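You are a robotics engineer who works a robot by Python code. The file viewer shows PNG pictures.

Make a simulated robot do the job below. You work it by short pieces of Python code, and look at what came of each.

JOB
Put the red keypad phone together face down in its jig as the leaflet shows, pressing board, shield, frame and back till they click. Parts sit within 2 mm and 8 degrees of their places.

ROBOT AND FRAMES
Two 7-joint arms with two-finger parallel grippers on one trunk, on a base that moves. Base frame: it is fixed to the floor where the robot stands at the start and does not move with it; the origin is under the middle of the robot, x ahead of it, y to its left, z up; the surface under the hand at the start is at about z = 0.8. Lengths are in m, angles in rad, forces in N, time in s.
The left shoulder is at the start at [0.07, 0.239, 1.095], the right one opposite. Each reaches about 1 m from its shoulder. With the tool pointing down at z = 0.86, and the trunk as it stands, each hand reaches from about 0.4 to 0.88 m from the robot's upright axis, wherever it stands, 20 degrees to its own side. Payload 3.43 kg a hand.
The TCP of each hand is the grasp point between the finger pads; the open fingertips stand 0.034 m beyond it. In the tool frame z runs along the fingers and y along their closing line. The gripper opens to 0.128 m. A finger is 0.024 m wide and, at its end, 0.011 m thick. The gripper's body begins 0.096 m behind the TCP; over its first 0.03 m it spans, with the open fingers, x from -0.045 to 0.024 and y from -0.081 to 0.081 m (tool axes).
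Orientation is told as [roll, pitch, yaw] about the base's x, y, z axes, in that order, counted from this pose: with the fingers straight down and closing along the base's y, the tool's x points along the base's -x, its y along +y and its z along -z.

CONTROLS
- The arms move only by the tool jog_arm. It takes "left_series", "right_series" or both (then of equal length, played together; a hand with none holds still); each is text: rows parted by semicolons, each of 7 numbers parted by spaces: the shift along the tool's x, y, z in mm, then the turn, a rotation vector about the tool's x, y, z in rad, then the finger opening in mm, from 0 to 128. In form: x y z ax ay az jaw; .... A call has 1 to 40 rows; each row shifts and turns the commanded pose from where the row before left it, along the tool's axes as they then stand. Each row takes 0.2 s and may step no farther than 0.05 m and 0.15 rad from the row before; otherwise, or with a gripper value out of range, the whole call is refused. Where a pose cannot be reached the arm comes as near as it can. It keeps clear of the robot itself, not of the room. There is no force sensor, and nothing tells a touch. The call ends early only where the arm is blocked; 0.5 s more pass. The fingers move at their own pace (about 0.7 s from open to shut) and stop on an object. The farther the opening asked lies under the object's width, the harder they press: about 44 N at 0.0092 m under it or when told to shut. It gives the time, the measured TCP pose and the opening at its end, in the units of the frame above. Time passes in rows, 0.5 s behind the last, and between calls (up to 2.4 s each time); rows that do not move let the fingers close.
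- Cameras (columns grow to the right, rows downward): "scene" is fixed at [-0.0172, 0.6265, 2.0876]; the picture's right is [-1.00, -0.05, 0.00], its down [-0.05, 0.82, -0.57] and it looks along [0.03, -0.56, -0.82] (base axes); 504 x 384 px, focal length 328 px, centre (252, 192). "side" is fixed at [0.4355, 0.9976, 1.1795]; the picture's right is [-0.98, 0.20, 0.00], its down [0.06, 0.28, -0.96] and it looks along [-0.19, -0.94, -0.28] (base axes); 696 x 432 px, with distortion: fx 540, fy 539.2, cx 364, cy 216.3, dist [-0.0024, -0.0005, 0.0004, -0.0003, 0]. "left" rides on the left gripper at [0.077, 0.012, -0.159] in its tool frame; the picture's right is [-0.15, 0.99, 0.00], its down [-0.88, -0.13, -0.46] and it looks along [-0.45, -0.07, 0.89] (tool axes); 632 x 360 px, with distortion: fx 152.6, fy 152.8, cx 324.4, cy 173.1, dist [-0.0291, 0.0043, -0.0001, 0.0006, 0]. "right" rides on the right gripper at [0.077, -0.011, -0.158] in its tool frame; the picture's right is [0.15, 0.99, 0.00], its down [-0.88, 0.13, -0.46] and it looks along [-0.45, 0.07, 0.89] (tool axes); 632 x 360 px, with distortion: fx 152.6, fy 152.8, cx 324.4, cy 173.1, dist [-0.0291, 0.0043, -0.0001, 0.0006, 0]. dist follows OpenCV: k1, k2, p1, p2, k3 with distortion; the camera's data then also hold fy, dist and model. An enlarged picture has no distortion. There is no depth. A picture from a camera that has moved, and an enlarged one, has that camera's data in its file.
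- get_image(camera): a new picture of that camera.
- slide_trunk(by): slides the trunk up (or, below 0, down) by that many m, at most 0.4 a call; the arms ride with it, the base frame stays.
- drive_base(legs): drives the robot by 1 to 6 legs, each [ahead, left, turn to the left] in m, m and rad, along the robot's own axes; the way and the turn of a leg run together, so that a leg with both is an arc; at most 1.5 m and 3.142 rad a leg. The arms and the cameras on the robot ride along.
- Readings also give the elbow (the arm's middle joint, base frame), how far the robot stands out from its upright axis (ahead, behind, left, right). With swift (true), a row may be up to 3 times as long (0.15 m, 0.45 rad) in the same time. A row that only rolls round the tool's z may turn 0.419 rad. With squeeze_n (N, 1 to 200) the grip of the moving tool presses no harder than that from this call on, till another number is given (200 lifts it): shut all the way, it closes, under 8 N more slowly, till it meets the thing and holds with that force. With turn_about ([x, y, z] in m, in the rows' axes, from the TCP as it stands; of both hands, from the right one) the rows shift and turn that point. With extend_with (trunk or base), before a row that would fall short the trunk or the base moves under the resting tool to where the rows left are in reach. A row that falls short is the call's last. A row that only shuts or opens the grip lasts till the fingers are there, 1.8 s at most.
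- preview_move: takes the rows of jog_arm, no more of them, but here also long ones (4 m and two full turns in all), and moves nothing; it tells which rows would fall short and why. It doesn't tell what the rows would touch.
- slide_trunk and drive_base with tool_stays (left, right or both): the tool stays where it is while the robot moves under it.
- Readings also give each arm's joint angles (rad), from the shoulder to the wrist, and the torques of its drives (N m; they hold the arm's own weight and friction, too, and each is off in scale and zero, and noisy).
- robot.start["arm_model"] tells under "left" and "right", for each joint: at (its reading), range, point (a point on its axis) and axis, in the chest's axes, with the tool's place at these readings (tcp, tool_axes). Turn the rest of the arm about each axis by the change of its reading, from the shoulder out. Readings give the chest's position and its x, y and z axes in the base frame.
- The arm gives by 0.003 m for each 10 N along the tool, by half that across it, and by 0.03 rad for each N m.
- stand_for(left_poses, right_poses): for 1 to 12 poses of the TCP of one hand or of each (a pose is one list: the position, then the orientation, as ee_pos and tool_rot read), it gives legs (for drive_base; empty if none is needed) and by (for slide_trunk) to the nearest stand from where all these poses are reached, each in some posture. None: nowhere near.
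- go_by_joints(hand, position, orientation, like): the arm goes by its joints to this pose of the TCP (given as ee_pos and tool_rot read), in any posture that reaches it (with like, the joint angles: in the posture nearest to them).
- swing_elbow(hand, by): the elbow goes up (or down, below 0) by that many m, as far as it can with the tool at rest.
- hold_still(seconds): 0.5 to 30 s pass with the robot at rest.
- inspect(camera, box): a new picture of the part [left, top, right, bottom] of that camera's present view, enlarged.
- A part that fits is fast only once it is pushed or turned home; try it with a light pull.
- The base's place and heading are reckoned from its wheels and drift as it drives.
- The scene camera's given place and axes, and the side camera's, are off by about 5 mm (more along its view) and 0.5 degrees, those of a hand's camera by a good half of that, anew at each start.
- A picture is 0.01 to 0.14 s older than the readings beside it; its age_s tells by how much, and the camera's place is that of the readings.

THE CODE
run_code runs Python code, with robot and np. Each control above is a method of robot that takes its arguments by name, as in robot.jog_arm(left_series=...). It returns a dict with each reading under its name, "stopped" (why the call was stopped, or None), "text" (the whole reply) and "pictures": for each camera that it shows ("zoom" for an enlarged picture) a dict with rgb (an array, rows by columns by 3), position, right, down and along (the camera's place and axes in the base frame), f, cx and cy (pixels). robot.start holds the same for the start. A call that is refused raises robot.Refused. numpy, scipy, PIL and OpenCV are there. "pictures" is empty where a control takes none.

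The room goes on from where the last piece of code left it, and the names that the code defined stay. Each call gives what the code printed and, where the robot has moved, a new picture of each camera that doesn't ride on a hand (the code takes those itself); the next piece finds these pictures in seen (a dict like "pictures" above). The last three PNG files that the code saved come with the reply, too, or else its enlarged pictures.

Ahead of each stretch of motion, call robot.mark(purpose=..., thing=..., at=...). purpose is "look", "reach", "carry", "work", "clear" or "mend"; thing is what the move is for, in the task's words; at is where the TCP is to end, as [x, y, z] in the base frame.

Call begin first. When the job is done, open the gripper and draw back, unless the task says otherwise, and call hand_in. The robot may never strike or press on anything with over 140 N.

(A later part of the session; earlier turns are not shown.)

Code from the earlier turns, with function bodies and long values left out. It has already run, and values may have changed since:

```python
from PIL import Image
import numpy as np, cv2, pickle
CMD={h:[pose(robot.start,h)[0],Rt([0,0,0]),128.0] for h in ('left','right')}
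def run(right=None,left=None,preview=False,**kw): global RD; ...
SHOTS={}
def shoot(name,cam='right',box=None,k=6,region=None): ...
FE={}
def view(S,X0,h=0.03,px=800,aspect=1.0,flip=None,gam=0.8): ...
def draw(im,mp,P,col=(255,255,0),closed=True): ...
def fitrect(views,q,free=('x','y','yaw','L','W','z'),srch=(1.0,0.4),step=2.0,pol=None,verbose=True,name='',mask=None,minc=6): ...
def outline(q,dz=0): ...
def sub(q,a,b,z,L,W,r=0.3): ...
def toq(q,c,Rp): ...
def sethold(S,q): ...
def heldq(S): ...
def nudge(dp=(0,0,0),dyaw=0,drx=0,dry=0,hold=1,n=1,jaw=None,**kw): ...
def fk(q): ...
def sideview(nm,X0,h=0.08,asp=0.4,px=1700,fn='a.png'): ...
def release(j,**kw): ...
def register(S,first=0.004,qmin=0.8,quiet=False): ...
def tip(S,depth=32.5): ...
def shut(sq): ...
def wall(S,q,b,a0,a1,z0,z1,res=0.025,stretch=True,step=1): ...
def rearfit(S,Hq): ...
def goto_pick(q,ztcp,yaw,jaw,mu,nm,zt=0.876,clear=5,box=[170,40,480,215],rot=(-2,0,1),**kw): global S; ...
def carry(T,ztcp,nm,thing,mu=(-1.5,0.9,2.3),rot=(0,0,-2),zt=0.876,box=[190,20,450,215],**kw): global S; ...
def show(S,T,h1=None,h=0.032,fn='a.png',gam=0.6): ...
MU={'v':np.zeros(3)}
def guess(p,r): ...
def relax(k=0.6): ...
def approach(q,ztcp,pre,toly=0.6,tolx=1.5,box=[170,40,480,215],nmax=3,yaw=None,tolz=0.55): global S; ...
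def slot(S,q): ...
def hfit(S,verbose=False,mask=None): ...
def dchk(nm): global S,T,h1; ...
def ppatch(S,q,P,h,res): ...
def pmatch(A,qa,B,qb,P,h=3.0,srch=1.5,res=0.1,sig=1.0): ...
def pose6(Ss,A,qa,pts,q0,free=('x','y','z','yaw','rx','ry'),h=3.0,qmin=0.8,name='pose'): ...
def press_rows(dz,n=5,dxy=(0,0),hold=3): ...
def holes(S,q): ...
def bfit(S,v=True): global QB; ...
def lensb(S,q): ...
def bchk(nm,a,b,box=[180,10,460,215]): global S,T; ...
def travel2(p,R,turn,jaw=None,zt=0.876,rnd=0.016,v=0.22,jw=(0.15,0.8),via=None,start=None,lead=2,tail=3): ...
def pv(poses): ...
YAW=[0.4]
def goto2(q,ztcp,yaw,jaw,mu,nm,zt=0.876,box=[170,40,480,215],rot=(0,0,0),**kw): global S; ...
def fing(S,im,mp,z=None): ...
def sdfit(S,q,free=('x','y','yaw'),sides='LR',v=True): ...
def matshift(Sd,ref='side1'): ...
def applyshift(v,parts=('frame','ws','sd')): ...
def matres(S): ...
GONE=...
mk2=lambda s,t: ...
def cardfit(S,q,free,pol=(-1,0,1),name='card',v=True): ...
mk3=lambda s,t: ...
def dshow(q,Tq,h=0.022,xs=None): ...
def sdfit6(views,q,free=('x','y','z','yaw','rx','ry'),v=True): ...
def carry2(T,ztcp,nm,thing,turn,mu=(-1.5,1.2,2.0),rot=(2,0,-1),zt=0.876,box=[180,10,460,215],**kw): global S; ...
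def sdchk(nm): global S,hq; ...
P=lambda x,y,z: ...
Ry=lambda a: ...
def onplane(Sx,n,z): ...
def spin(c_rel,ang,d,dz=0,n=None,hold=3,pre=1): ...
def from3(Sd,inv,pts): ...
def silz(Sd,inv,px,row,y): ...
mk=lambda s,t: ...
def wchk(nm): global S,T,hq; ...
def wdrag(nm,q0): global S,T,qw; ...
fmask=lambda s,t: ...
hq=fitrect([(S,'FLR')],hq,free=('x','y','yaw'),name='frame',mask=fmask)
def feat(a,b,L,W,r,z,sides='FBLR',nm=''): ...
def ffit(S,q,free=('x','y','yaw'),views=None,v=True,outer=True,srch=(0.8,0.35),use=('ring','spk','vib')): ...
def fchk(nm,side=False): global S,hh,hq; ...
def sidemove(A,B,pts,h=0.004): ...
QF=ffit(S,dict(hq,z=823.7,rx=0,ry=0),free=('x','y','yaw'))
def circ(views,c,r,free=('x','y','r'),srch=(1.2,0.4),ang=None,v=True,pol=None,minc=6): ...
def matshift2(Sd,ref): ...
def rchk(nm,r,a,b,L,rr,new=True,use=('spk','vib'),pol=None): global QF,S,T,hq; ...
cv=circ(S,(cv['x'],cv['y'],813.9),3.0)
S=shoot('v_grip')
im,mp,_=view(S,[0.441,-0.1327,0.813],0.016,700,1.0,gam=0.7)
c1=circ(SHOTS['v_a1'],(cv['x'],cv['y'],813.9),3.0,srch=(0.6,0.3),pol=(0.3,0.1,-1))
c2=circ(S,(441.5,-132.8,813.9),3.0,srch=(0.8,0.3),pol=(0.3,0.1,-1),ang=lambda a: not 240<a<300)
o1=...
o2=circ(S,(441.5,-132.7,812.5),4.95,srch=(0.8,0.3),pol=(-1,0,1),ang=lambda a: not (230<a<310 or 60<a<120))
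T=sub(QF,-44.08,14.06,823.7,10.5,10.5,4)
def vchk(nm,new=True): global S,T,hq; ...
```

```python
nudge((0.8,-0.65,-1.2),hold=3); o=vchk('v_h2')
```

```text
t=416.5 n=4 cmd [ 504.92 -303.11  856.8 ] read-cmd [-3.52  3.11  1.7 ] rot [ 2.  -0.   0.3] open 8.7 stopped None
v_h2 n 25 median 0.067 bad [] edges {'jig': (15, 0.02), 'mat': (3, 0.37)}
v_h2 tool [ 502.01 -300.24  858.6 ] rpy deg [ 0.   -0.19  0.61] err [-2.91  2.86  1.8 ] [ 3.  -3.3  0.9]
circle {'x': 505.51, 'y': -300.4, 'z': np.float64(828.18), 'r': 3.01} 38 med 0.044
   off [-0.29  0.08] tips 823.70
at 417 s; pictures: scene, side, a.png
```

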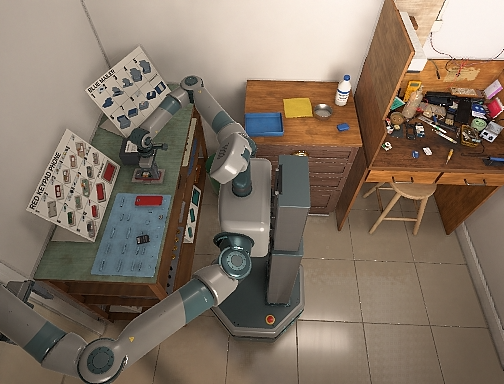

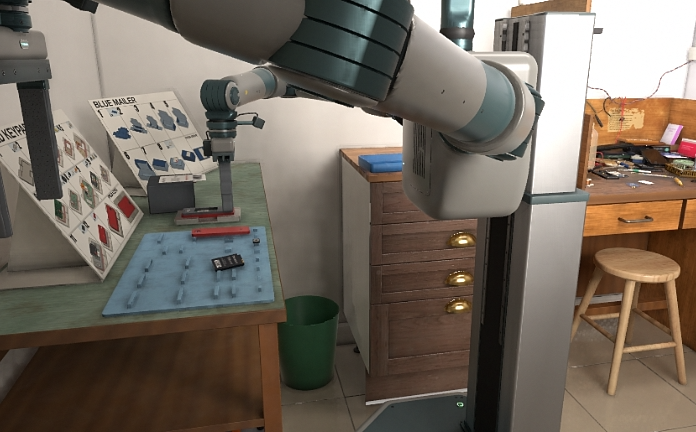

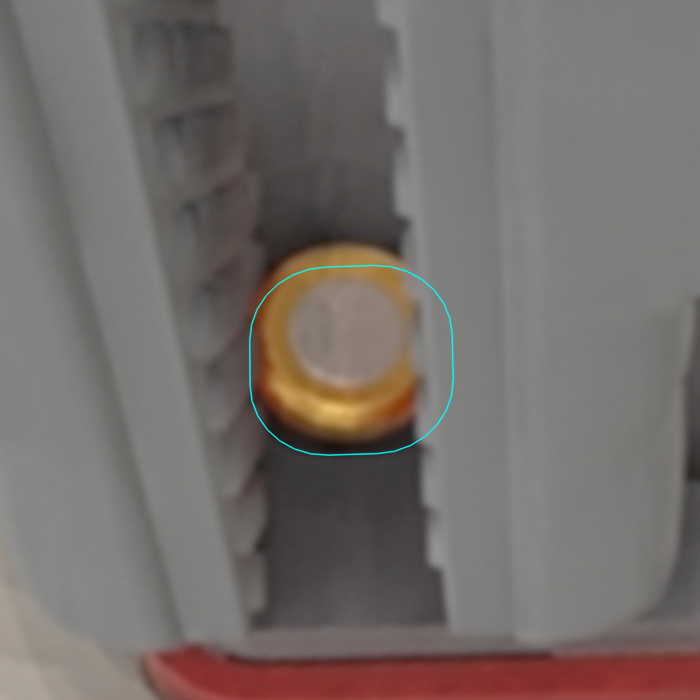

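```python
robot.mark(purpose='clear',thing='vibrator',at=[0.502,-0.3002,0.8586])
release(14.5)
S=shoot('v_rel',box=[170,10,480,215]); register(S,0.003)
c=circ(S,(T['x'],T['y'],823.3),3.0,srch=(1.5,0.4),pol=(0.3,0.1,-1)); print(c['x']-T['x'],c['y']-T['y'])
im,mp,_=view(S,[T['x']/1000,T['y']/1000,0.824],0.016,800,1.0,gam=0.7); Image.fromarray(im).save('a.png')
```

```text
t=417.1 n=1 cmd [ 504.92 -303.11  856.8 ] read-cmd [-3.62  3.11  1.9 ] rot [2.  2.  0.3] open 14.6 stopped None
v_rel n 25 median 0.062 bad [] edges {'jig': (15, 0.01), 'mat': (3, 0.35)}
v_rel tool [ 501.97 -300.26  858.7 ] rpy deg [-0.01 -0.12  0.6 ] err [-2.95  2.85  1.9 ] [ 2.8 -2.1  0.8]
circle {'x': 506.05, 'y': -300.57, 'z': 823.3, 'r': 3.0} 45 med 0.016
0.2515236058750361 -0.19346936421476357
at 417 s; pictures: scene, side, a.png
```

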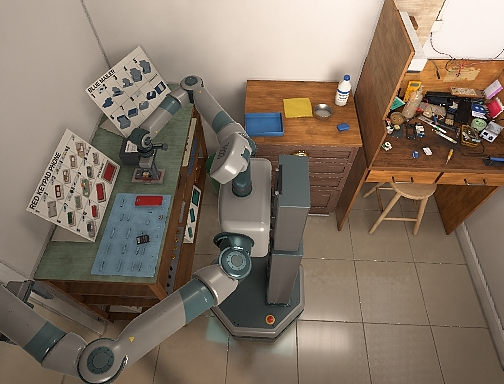

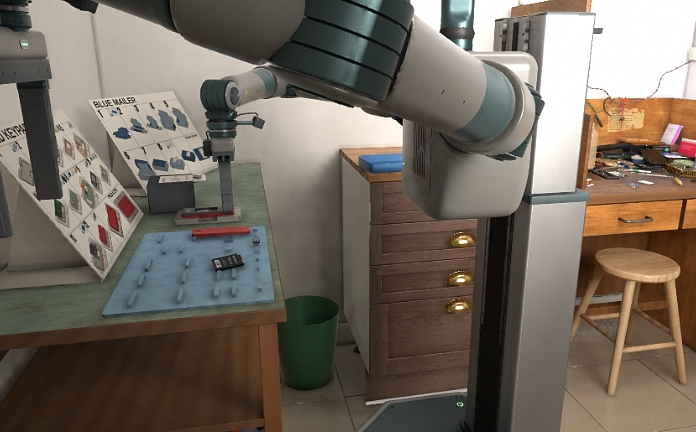

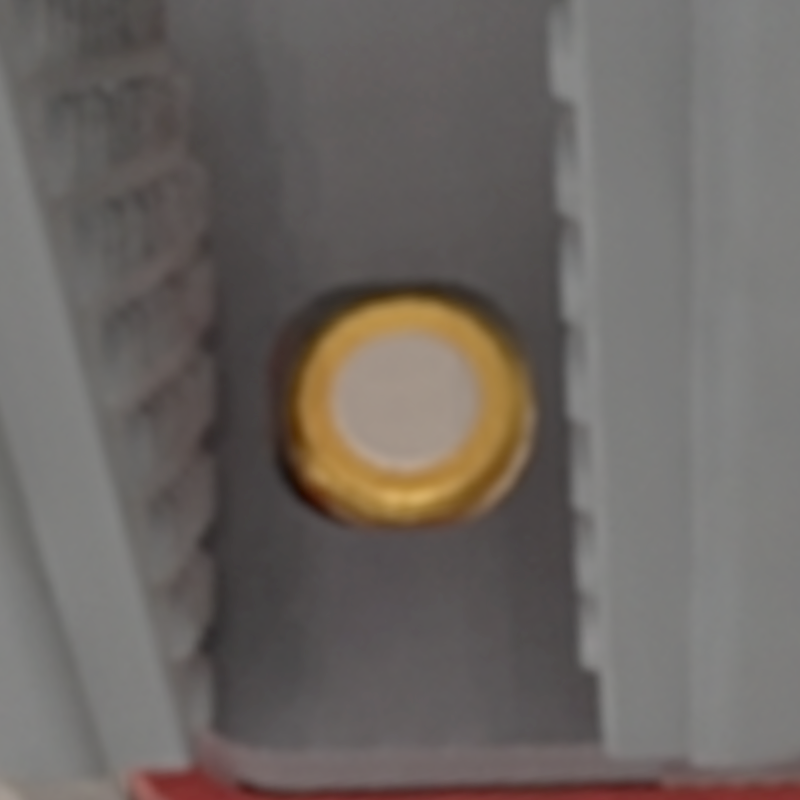

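```python
robot.mark(purpose='reach',thing='speaker',at=[0.440,-0.0846,0.847])
goto2({'x':440.0,'y':-84.6},851.5,0.5,27.0,(-1.8,2.8,1.9),'s_hov',zt=0.875,rnd=0.012,jw=(0.3,0.85)); print(tip(S,34.9))
qs=dict(x=440.0,y=-84.6,yaw=0.5,L=14,W=20,r=2.5,z=814.8)
qs=fitrect([(S,'FLR')],qs,free=('x','y','yaw','W'),step=0.8,srch=(1.2,0.4),name='spk')
qm=fitrect([(S,'FBLR')],dict(qs,L=12,W=18,r=4),free=('x','y','yaw','L','W'),step=0.6,srch=(0.8,0.35),name='cone',pol=(-1,-1,-1))
im,mp,_=view(S,[0.441,-0.0846,0.813],0.024,900,1.0,gam=0.7); fing(S,im,mp,z=813); draw(im,mp,outline(qs)); draw(im,mp,outline(qm),(0,255,0)); Image.fromarray(im).save('a.png')
sideview('v_s3',[0.506,-0.308,0.824],h=0.02,fn='c.png',px=900,asp=0.6)
```

```text
t=420.0 n=12 cmd [441.8 -87.4 849.6] read-cmd [-1.2  2.9  3.2] rot [1.  2.  0.3] open 27.2 stopped None
s_hov n 17 median 0.128 bad ['t7', 'spk', 'bat0', 'bat1'] edges {'pw': (6, 0.28), 'rk1': (11, 0.03), 'rk2': (11, 0.19), 'mat': (9, 0.24)}
s_hov tool [441.21 -84.17 851.19] rpy deg [-0.02  0.01  0.36] err [-0.59  3.23  1.59] [-0.4  0.1 -2.5]
(array([441.2102, -84.182 , 816.2908]), np.float64(851.1908266551833))
spk x=438.95 y=-84.71 yaw=0.64 L=14.00 W=19.69 r=2.50 z=814.80  | s_hov F14:+0.01 L11:+0.00 R11:-0.00
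cone x=438.95 y=-84.66 yaw=0.39 L=12.00 W=17.05 r=4.00 z=814.80  | s_hov L6:+0.01 R6:+0.00
at 420 s; pictures: scene, side, a.png, c.png
```

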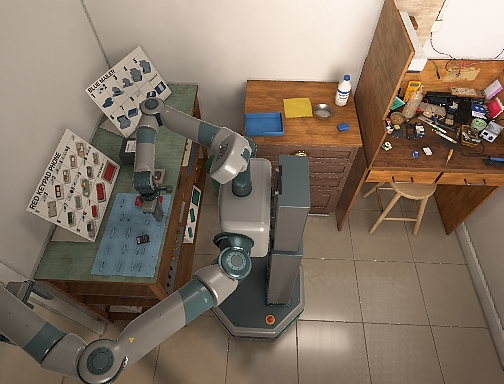

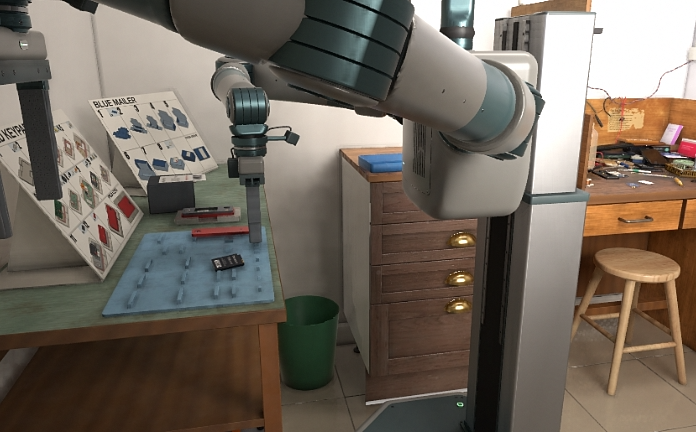

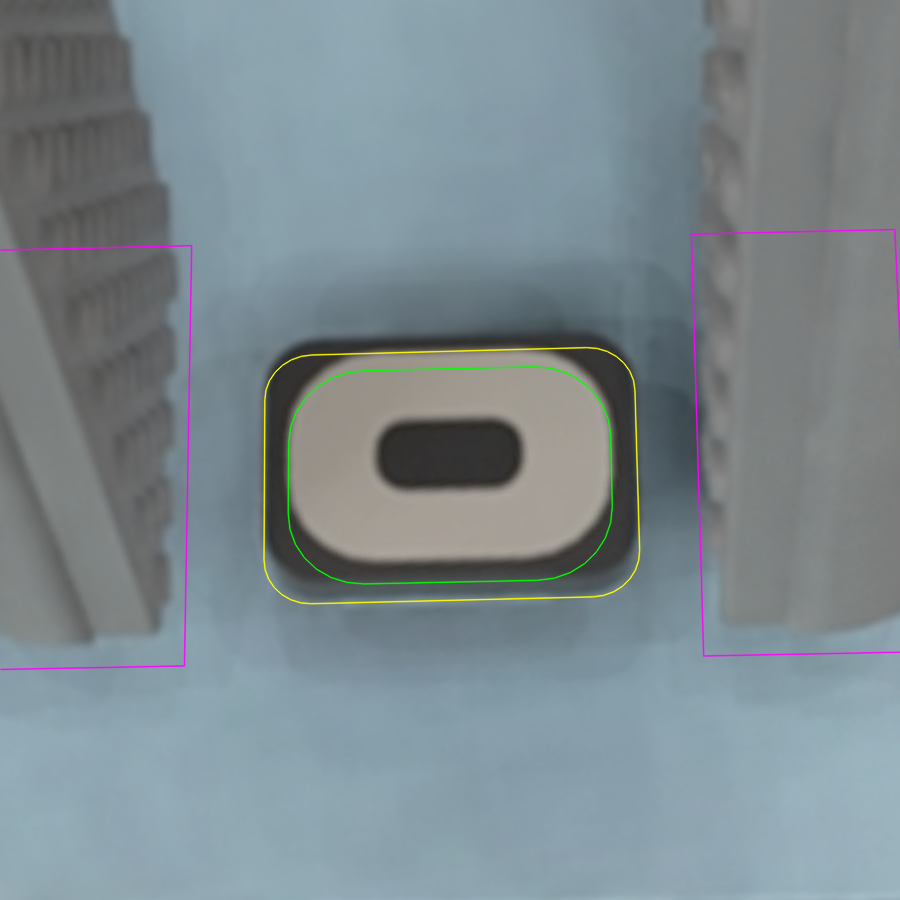

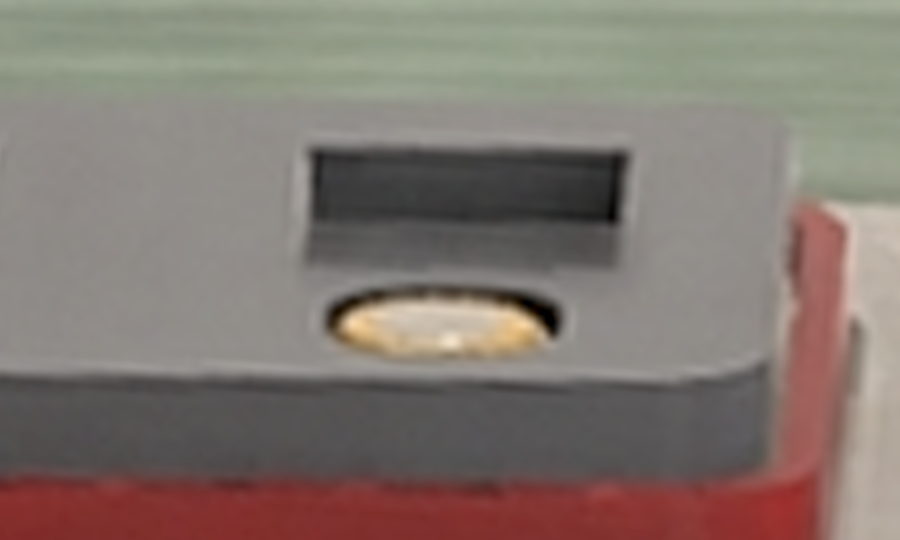

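```python
def cone(S,q,free=('x','y','yaw'),sr=(0.8,0.35),sides='FBLR'):
    return fitrect([(S,sides)],dict(q,L=11.8,W=17.05,r=3.6),free=free,step=0.5,srch=sr,name='cone',pol=(-1,-1,-1))
qm=cone(S,dict(qm,x=440.05),free=('x','y','yaw','L','W'))
MU['v']=np.array([-1.2,3.0,2.0])
approach({'x':440.2,'y':qm['y']},847.0,'s_a',toly=0.7,tolx=1.8,tolz=0.65,nmax=2)
qm=cone(S,qm,free=('x','y','yaw','L','W')); print(tip(S,34.9))
im,mp,_=view(S,[0.441,-0.0846,0.813],0.024,700,1.0,gam=0.7); fing(S,im,mp,z=813); draw(im,mp,outline(qm),(0,255,0)); Image.fromarray(im).save('a.png')
```

```text
cone x=440.08 y=-84.66 yaw=0.46 L=11.74 W=17.07 r=3.60 z=814.80  | s_hov F19:+0.00 B19:+0.00 L8:+0.01 R8:+0.01
   to go (tool x,y) [ 1.01 -0.47] z -4.19 yaw 0.00
t=421.3 n=6 cmd [441.16 -87.74 845.24] read-cmd [-1.36  2.94  1.56] rot [1.  2.  0.3] open 27.2 stopped None
s_a0 n 16 median 0.100 bad ['t7', 'spk', 'bat0'] edges {'pw': (6, 0.26), 'rk1': (11, 0.04), 'rk2': (11, 0.19), 'mat': (9, 0.22)}
s_a0 tool [441.27 -84.82 846.76] rpy deg [-0.03  0.05  0.35] err [0.11 2.92 1.52] [-0.5  0.9 -2.7]
   to go (tool x,y) [1.04 0.19] z 0.24 yaw 0.00
cone x=440.10 y=-84.65 yaw=0.58 L=11.73 W=17.07 r=3.60 z=814.80  | s_a0 F19:+0.01 B19:+0.00 L8:+0.01 R8:+0.01
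(array([441.2358, -84.8386, 811.8603]), np.float64(846.7602376103181))
at 421 s; pictures: scene, side, a.png
```

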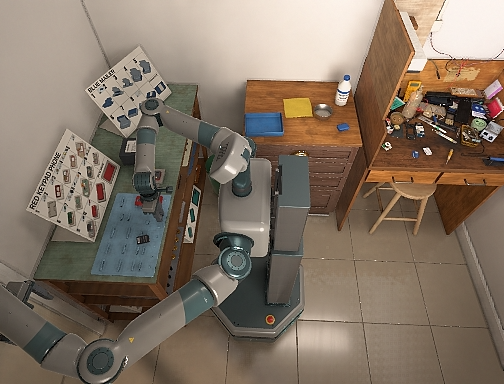

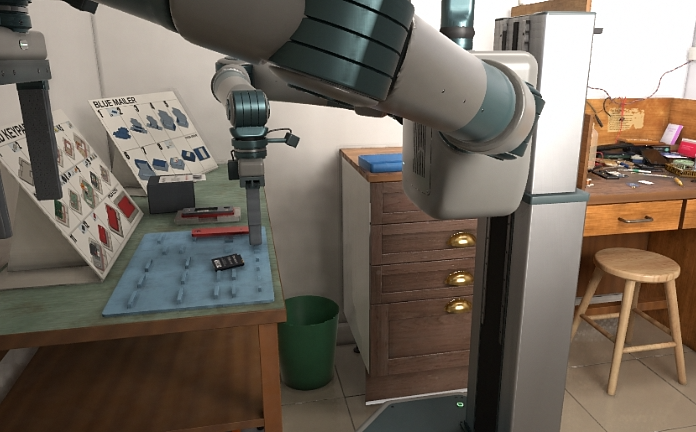

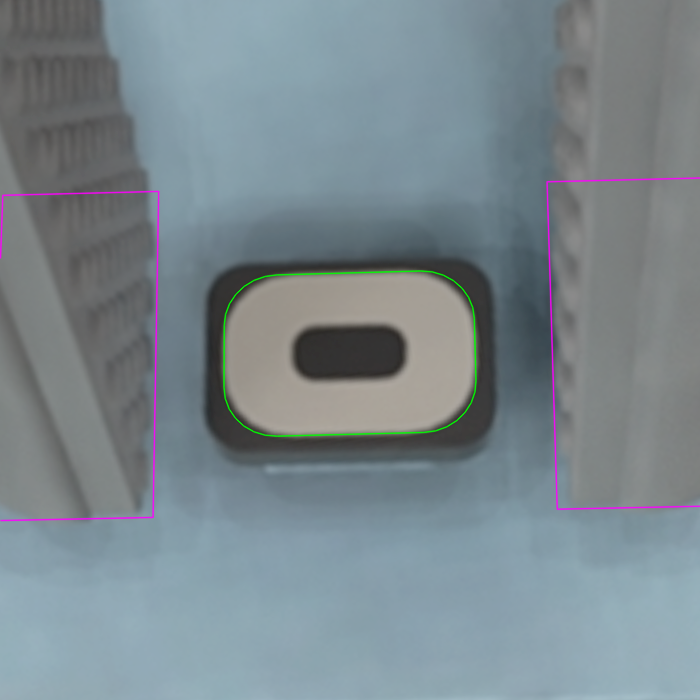

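```python
shut(3.0)
S=shoot('s_grip'); register(S,0.003); print(tip(S,34.9))
qg=cone(S,qm,free=('x','y','yaw','L','W'),sr=(1.2,0.35))
im,mp,_=view(S,[0.441,-0.0846,0.813],0.02,700,1.0,gam=0.7); draw(im,mp,outline(qm),(0,255,0)); Image.fromarray(im).save('a.png')
```

```text
t=422.8 n=1 cmd [441.16 -87.74 845.24] read-cmd [-1.36  3.04  1.86] rot [-3.   4.   0.3] open 19.5 stopped None
s_grip n 16 median 0.133 bad ['t7', 'spk', 'bat0'] edges {'pw': (6, 0.29), 'rk1': (11, 0.04), 'rk2': (11, 0.19), 'mat': (9, 0.21)}
s_grip tool [441.19 -84.7  847.08] rpy deg [-0.22  0.21  0.33] err [0.03 3.04 1.84] [-3.9  3.6 -3. ]
(array([441.0606, -84.8387, 812.1811]), np.float64(847.0805810074347))
cone x=440.09 y=-84.94 yaw=0.17 L=11.72 W=17.08 r=3.60 z=814.80  | s_grip F19:+0.01 B19:+0.01 L8:+0.00 R8:+0.01
at 423 s; pictures: scene, side, a.png
```

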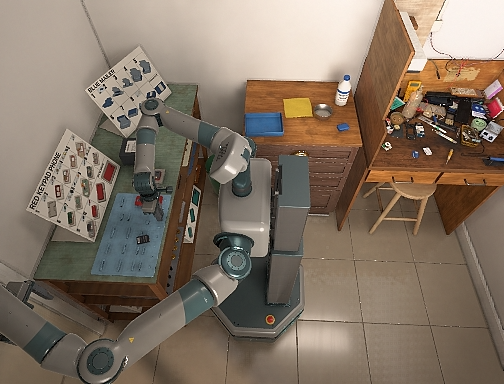

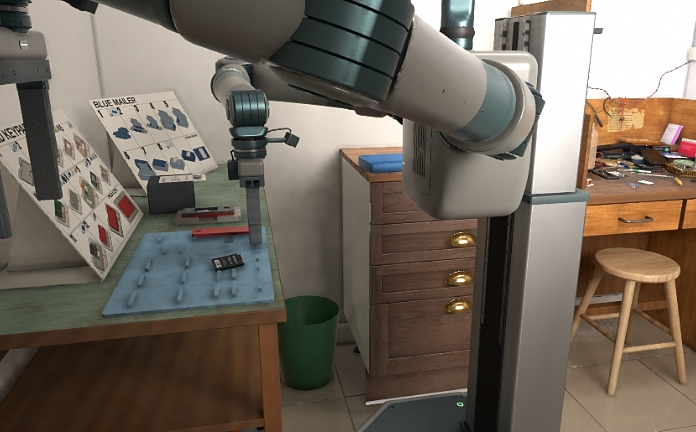

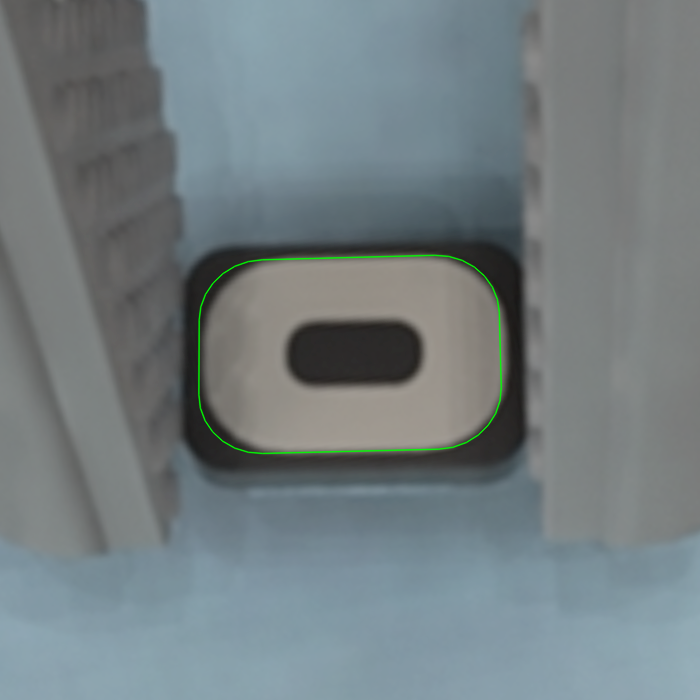

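```python
sethold(S,dict(qg,L=14,W=20,r=2.5)); GONE.add('spk')
T=sub(QF,-44.08,-4.88,823.7,14.52,20.42,0.2)
carry(T,860.7,'s_h1','speaker',mu=(-2.3,2.6,1.8),rot=(3,-2,0),zt=0.877,box=[170,10,480,215]); YAW[0]=1.0
def schk(nm,new=True):
    global S,T,hq,QF
    if new: S=shoot(nm,box=[170,10,480,215]); register(S,0.003)
    hq=heldq(S); c=cone(S,hq)
    T=sub(QF,-44.08,-4.88,823.7,14.52,20.42,0.2); o=np.array([c['x']-T['x'],c['y']-T['y'],c['yaw']-T['yaw']]); print('   off',o.round(2),'tips %.2f'%tip(S,34.9)[0][2])
    im,mp,_=view(S,[T['x']/1000,T['y']/1000,0.825],0.03,900,1.0,gam=0.7); draw(im,mp,outline(T),(0,255,255)); draw(im,mp,outline(QF),(0,255,0)); Image.fromarray(im).save('a.png'); return o
qq_=ffit(SHOTS['v_rel'],QF,use=('spk',))
qq2=fitrect([(S,'LR')],dict(QF,W=47.35),free=('y','yaw'),name='frame sides',mask=lambda s,t:t<-50 or t>10)
o=schk('s_h1',False)
```

```text
in hand [ 0.98 -0.11 32.29] [ 0.22 -0.21 -0.16]
t=426.4 n=14 cmd [ 509.35 -321.79  858.9 ] read-cmd [-4.15  2.79  0.5 ] rot [ 0.  -3.1  1.5] open 19.5 stopped None
s_h1 n 25 median 0.060 bad [] edges {'jig': (15, 0.03), 'mat': (2, 0.36)}
s_h1 tool [ 506.37 -318.91  860.08] rpy deg [-0.03 -0.06  1.03] err [-2.98  2.88  1.18] [ 2.5 -3.   0.6]
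frame x=549.97 y=-313.73 z=823.70 yaw=0.92 rx=0.00 ry=0.00  | spk F5:-0.14 B15:-0.02 R20:+0.03 | out L13:+0.01 R23:-0.02
frame sides x=550.08 y=-314.03 yaw=0.38 L=117.31 W=47.35 z=823.70 r=5.00 rx=0.00 ry=0.00  | s_h1 L10:-0.01 R8:-0.01
cone x=505.48 y=-319.03 yaw=1.01 L=11.80 W=17.05 r=3.60 z=827.79 rx=0.19 ry=-0.27  | s_h1 F19:-0.03 B19:-0.03 L9:+0.03 R9:+0.03
   off [-0.6   0.29  0.17] tips 825.18
at 426 s; pictures: scene, side, a.png
```

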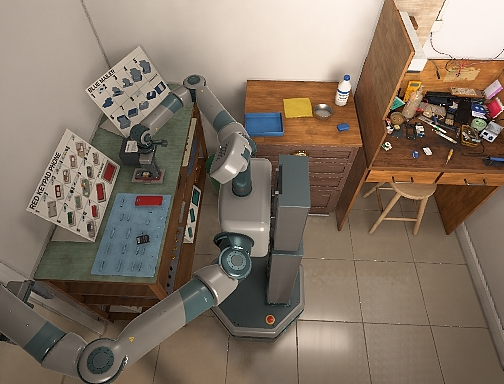

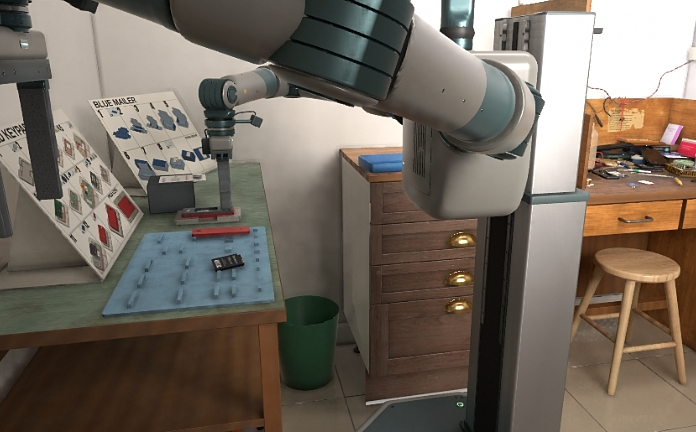

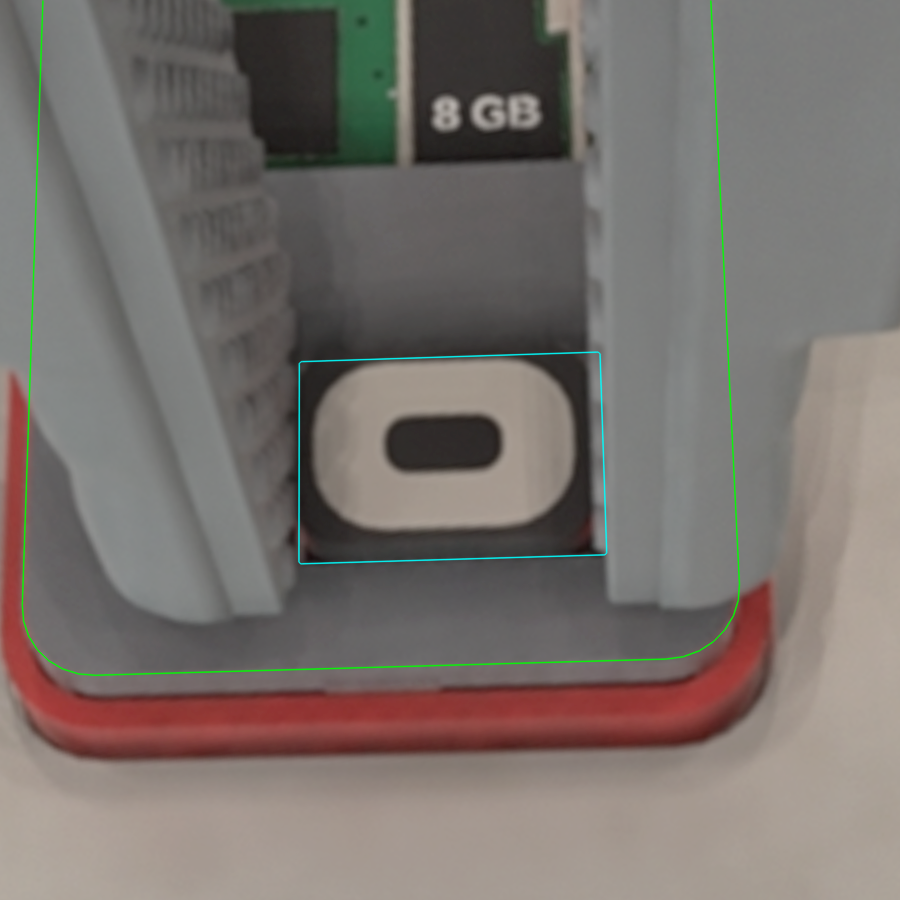

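```python
QF.update(x=550.0,y=-313.76,yaw=0.88)
nudge((0.45,-0.1,0.0),hold=3); o=schk('s_h2')
```

```text
t=427.2 n=4 cmd [ 509.8  -321.89  858.9 ] read-cmd [-2.2   2.59  0.2 ] rot [ 0.  -3.1  1.5] open 19.5 stopped None
s_h2 n 25 median 0.073 bad [] edges {'jig': (15, 0.03), 'mat': (4, 0.37)}
s_h2 tool [ 507.28 -318.31  860.3 ] rpy deg [-0.03 -0.06  1.04] err [-2.52  3.58  1.4 ] [ 2.5 -3.1  0.7]
cone x=506.39 y=-318.44 yaw=1.02 L=11.80 W=17.05 r=3.60 z=828.01 rx=0.19 ry=-0.27  | s_h2 F19:-0.03 B19:-0.03 L9:+0.03 R9:+0.03
   off [0.39 0.88 0.14] tips 825.40
at 427 s; pictures: scene, side, a.png
```

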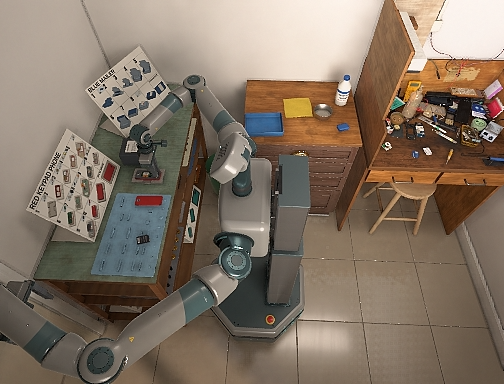

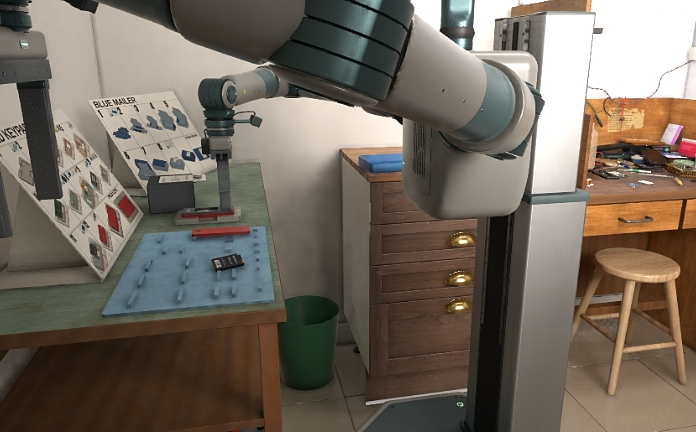

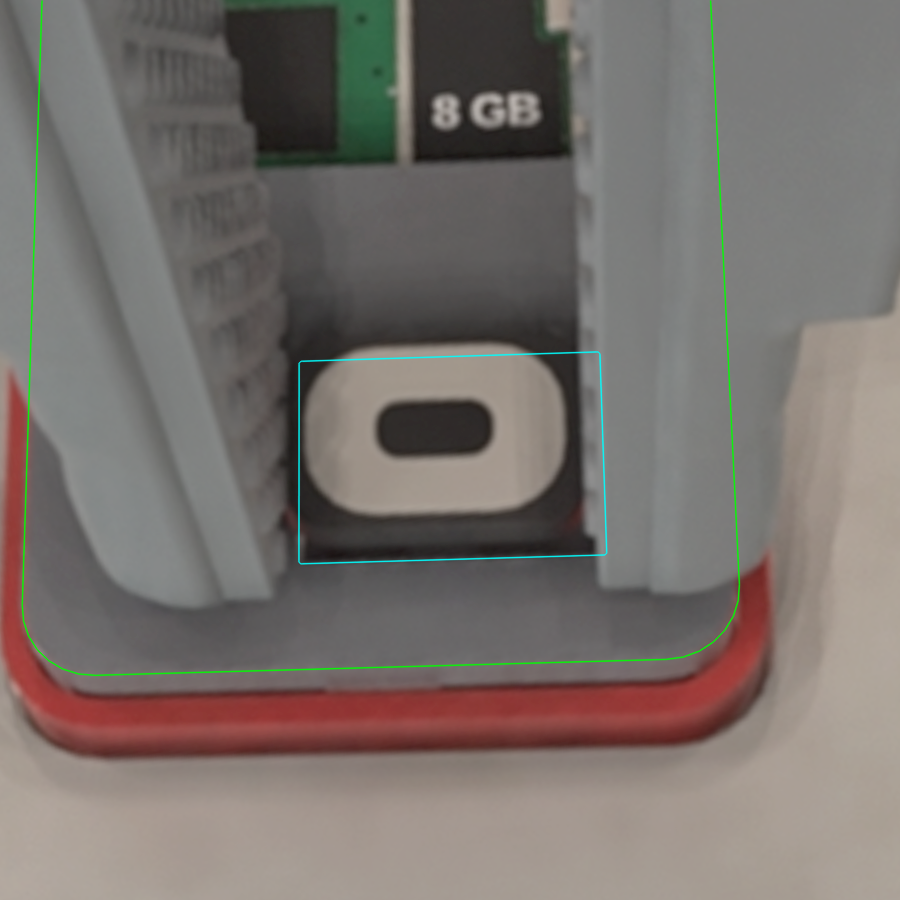

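```python
nudge((-0.25,-0.55,-0.2),hold=3); o=schk('s_h3')
```

```text
t=428.1 n=4 cmd [ 509.55 -322.44  858.7 ] read-cmd [-1.95  2.44  1.6 ] rot [ 0.  -3.1  1.5] open 19.5 stopped None
s_h3 n 25 median 0.062 bad ['t7'] edges {'jig': (14, 0.03), 'mat': (3, 0.36)}
s_h3 tool [ 507.29 -319.32  860.43] rpy deg [-0.03 -0.06  1.05] err [-2.26  3.12  1.73] [ 2.5 -3.1  0.8]
cone x=506.40 y=-319.45 yaw=1.05 L=11.80 W=17.05 r=3.60 z=828.14 rx=0.19 ry=-0.27  | s_h3 F19:-0.03 B19:-0.03 L9:+0.03 R9:+0.03
   off [ 0.4  -0.13  0.17] tips 825.53
at 428 s; pictures: scene, side, a.png
```

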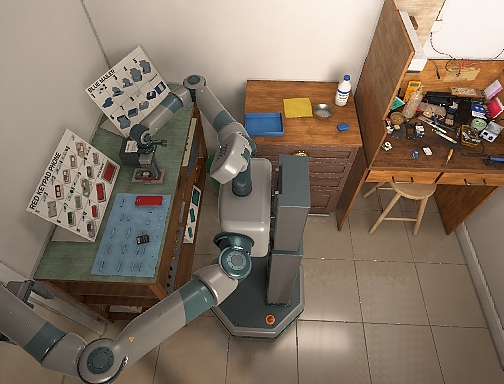

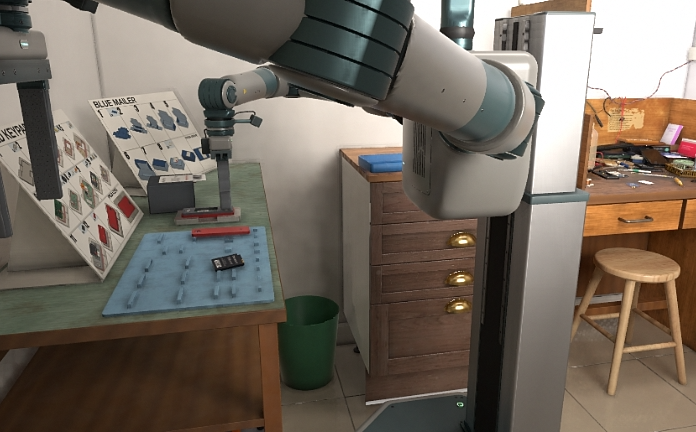

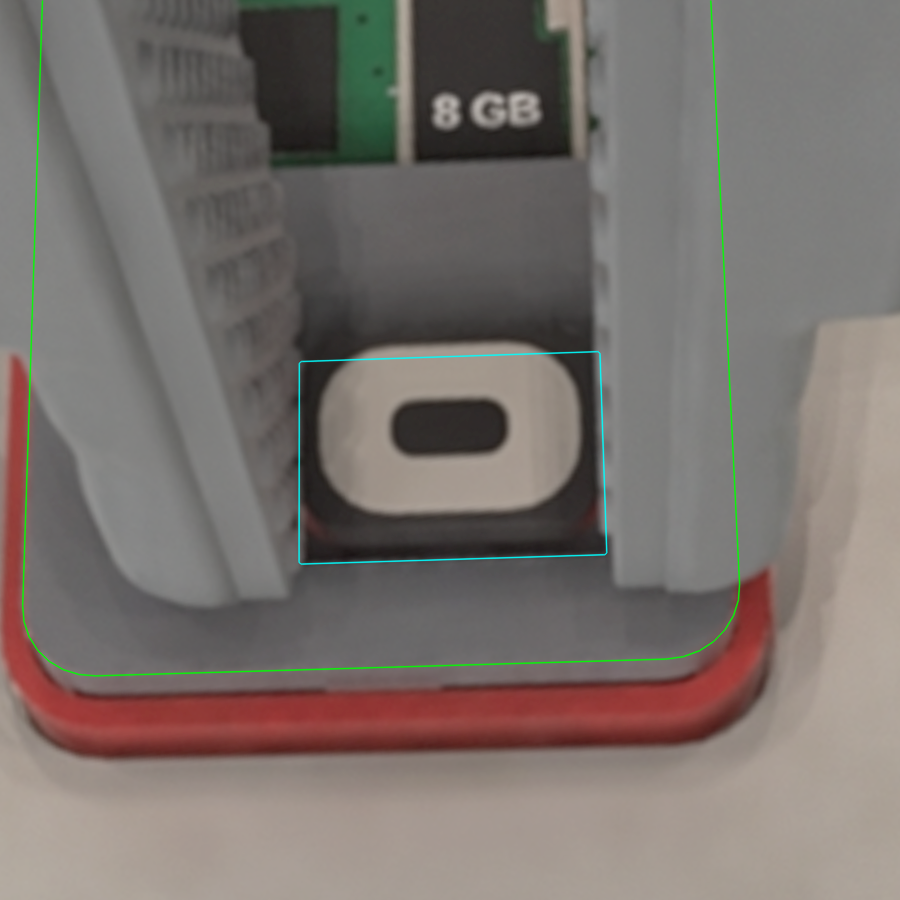

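```python
p,R,j=CMD['right']; d=np.array([-0.35,0,0])/1000
run(right=[(p+d+[0,0,-0.0005],R,j)]+[(p+d+[0,0,-0.0016],R,j)]*4); o=schk('s_h4')
```

```text
t=429.2 n=5 cmd [ 509.2  -322.44  857.1 ] read-cmd [-2.5   2.54  0.4 ] rot [ 0.  -3.1  1.5] open 19.5 stopped None
s_h4 n 25 median 0.049 bad [] edges {'jig': (15, 0.03), 'mat': (2, 0.37)}
s_h4 tool [ 506.55 -319.39  858.34] rpy deg [-0.02 -0.09  1.04] err [-2.65  3.05  1.24] [ 2.8 -3.6  0.6]
cone x=505.94 y=-319.49 yaw=0.84 L=11.80 W=17.05 r=3.60 z=826.05 rx=0.21 ry=-0.30  | s_h4 F19:-0.22 B19:-0.03 L9:+0.04 R9:+0.04
   off [-0.06 -0.17 -0.04] tips 823.44
at 429 s; pictures: scene, side, a.png
```

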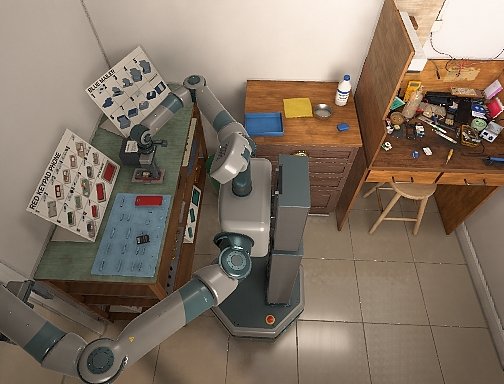

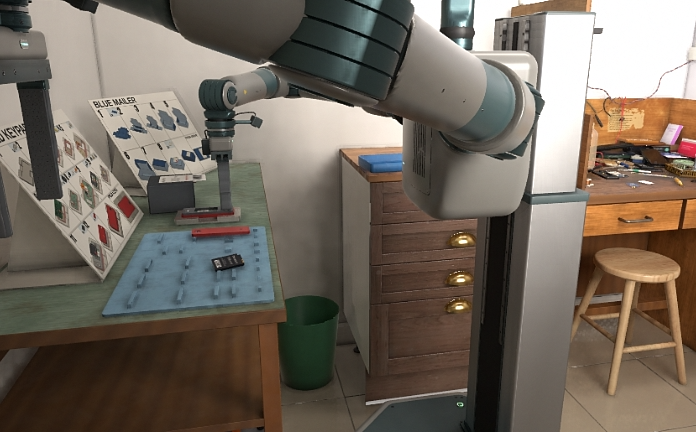

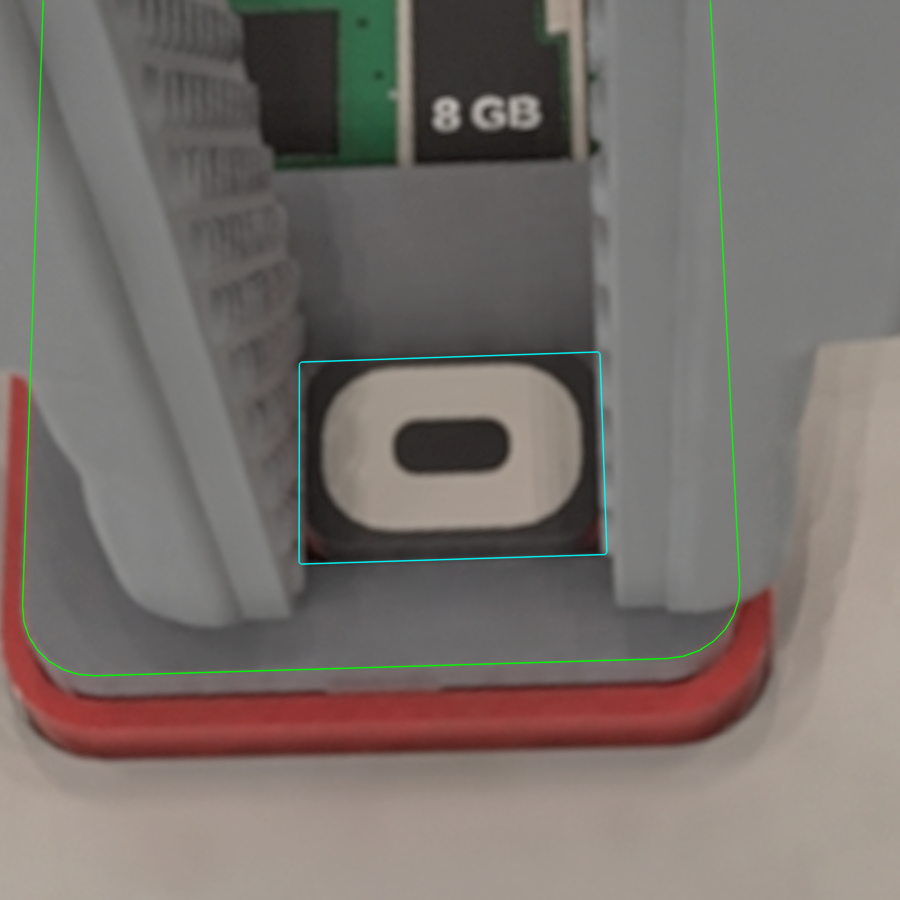

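```python
robot.mark(purpose='clear',thing='speaker',at=[0.5066,-0.3194,0.8585])
release(26.0)
S=shoot('s_rel',box=[170,10,480,215]); register(S,0.003)
c=cone(S,dict(T,z=823.7),free=('x','y','yaw','L','W'),sr=(1.2,0.35)); print(c['x']-T['x'],c['y']-T['y'])
im,mp,_=view(S,[T['x']/1000,T['y']/1000,0.824],0.022,800,1.0,gam=0.7); Image.fromarray(im).save('a.png')
Sb,im,mp,inv=sideview('bat_s',[0.492,0.025,0.812],h=0.045,fn='c.png',px=1600,asp=0.6)
for k in FE:
    if k.startswith('bat'): print(k,FE[k]['X']*1000)
print([k for k,s_ in SHOTS.items() if s_.cam=='right' and abs(s_.t[1]-0.025)<0.13 and s_.t[0]<0.5])
```

```text
t=430.2 n=1 cmd [ 509.2  -322.44  857.1 ] read-cmd [-2.6   2.44  0.4 ] rot [ 2.  -3.   1.5] open 25.2 stopped None
s_rel n 25 median 0.050 bad [] edges {'jig': (14, 0.03), 'mat': (3, 0.36)}
s_rel tool [ 506.46 -319.37  858.31] rpy deg [ 0.04 -0.05  1.02] err [-2.75  3.07  1.21] [ 3.7 -2.9  0.3]
cone x=505.73 y=-319.42 yaw=0.90 z=823.70 L=11.75 W=17.08 r=3.60  | s_rel F19:+0.01 B19:+0.00 L8:+0.01 R8:+0.01
-0.26973167004240395 -0.10306792723179115
bat0 [506.1336  41.8719 812.4337]
bat1 [513.7811  26.815  817.1177]
bat3 [485.2476  34.7673 814.5199]
bat4 [489.1114  20.9023 818.8208]
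bat5 [477.8048  33.7315 814.9221]
bat6 [482.3465  18.0043 819.846 ]
['v2', 'k_hov', 'k_grip', 'l_hov', 'l_grip', 'm_hov', 'm_a0', 'm_a1', 'm_grip', 't_hov', 't_a0', 't_grip', 't_open', 't_grip2', 'e_hov', 'e_a0', 'e_grip', 's_hov', 's_a0', 's_grip', 'c_hov', 'c_a0', 'c_grip', 'c_grip2', 'x_hov', 'x_a0', 'x_grip', 'x_g2', 'w_hov', 'w_d1', 'w_d3', 'w_d4', 'w_p0', 'w_p1', 'w_grip', 'w_up']
at 430 s; pictures: scene, side, a.png, c.png
```

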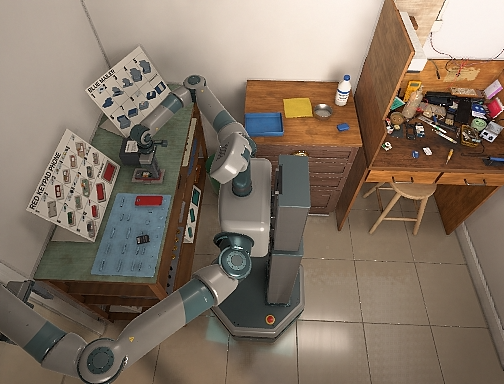

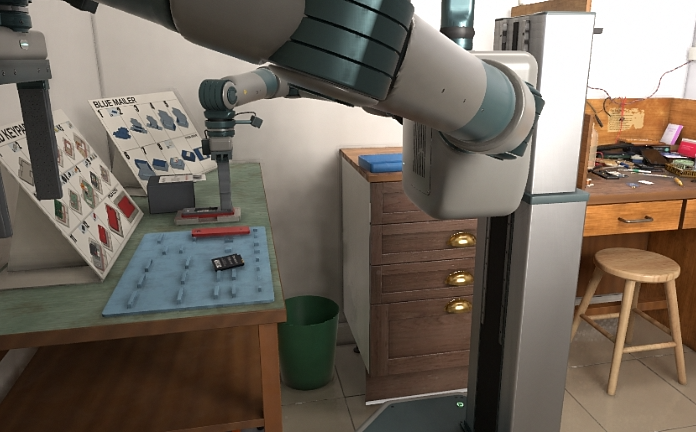

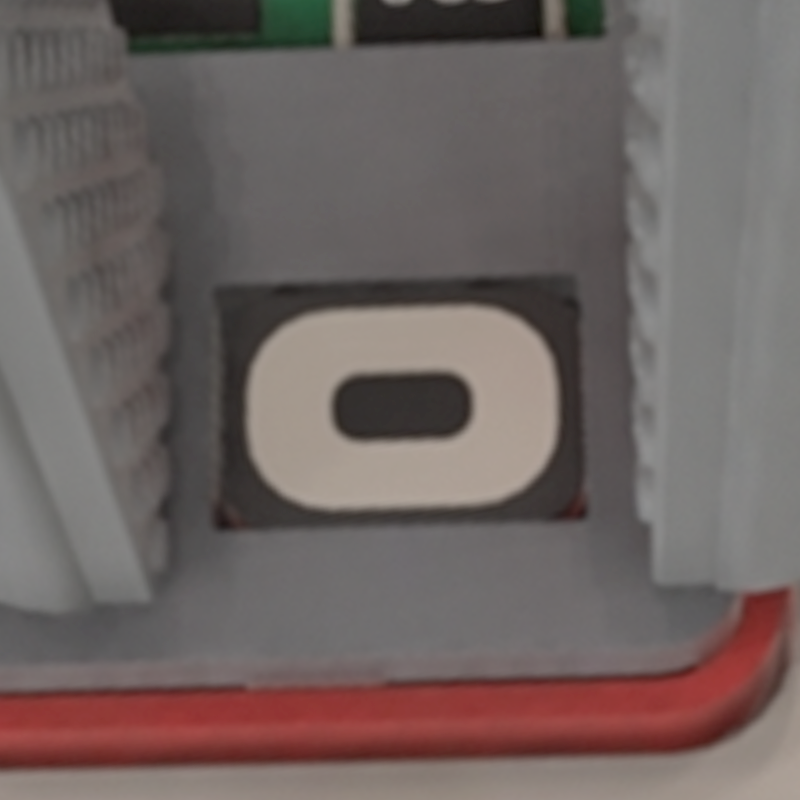

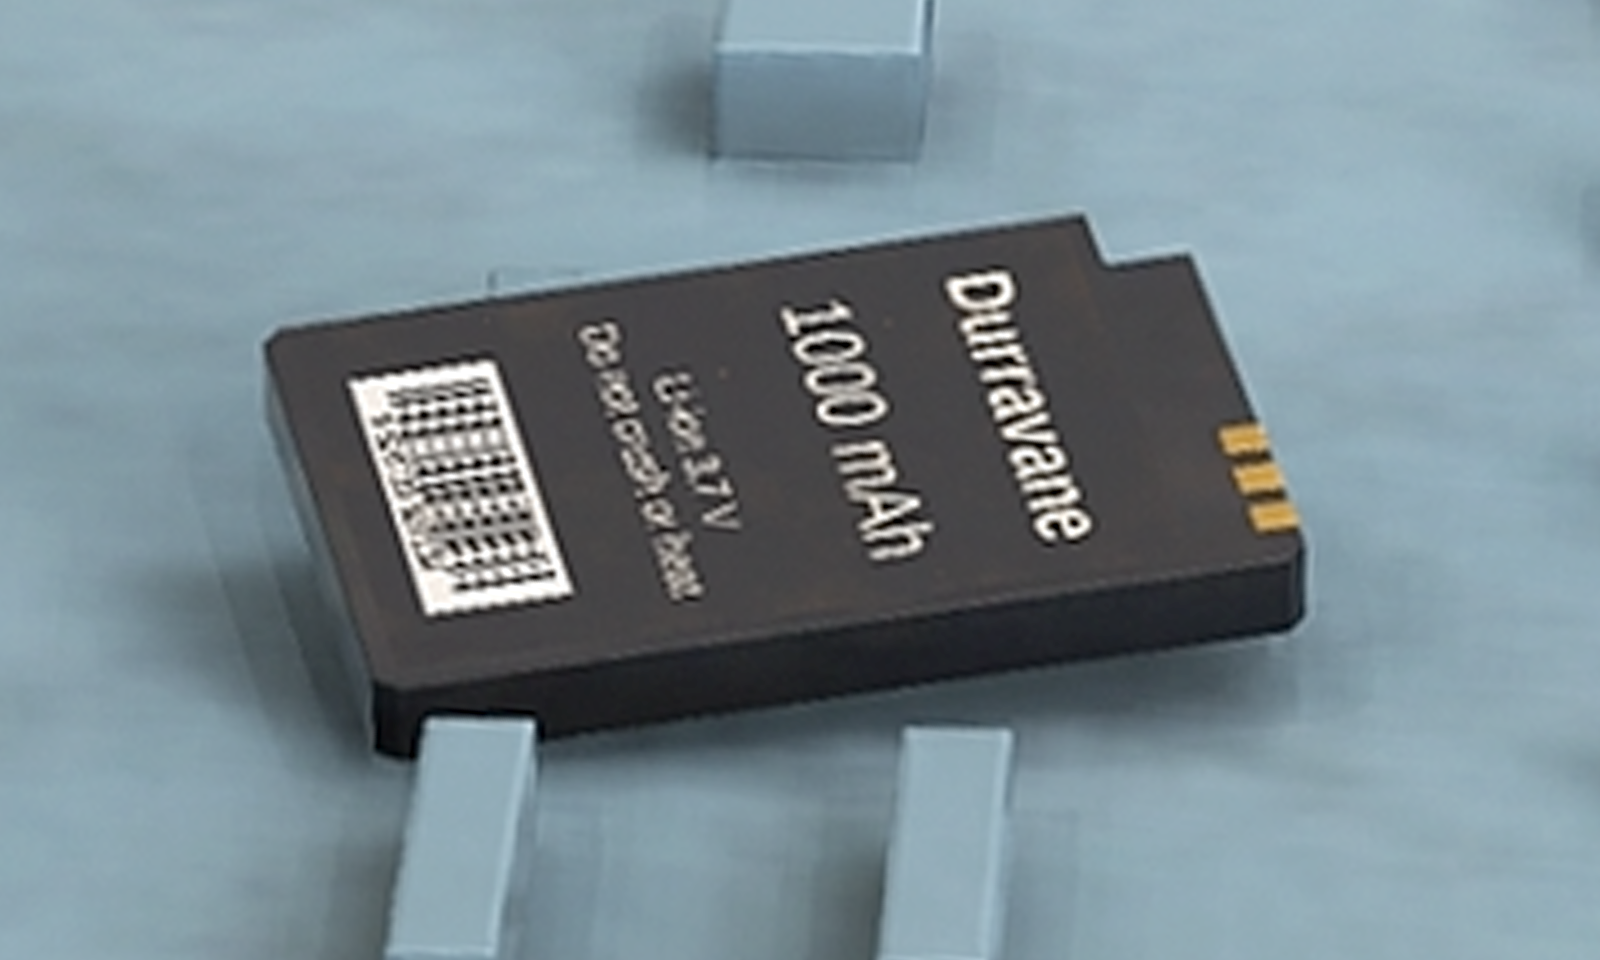

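```python
n=np.array([-0.004,0.298,0.955]); n/=np.linalg.norm(n); a=-np.array([np.cos(np.radians(16.7)),np.sin(np.radians(16.7)),0]); a[2]=-(a[:2]@n[:2])/n[2]; a/=np.linalg.norm(a)
Rb=np.stack([a,np.cross(n,a),n],1)
qb=toq(dict(L=53,W=34,r=1.5),np.array([0.4895,0.0294,0.81625]),Rb); print(qb)
Sb=SHOTS['bat_s']; im,mp,_=view(Sb,[0.492,0.025,0.812],0.045,1000,0.7); draw(im,mp,outline(qb)); Image.fromarray(im).save('c.png')
ims=[]
for k in ('w_hov','s_hov'):
    im,mp,_=view(SHOTS[k],[0.490,0.028,0.815],0.042,800,1.0); draw(im,mp,outline(qb)); ims.append(im)
Image.fromarray(np.hstack(ims)).save('a.png')
```

```text
{'L': 53, 'W': 34, 'r': 1.5, 'x': np.float64(489.5), 'y': np.float64(29.4), 'z': np.float64(816.25), 'rx': np.float64(16.64611218960732), 'ry': np.float64(-4.895816870906095), 'yaw': np.float64(-163.29999999999998)}
at 430 s; pictures: c.png, a.png
```

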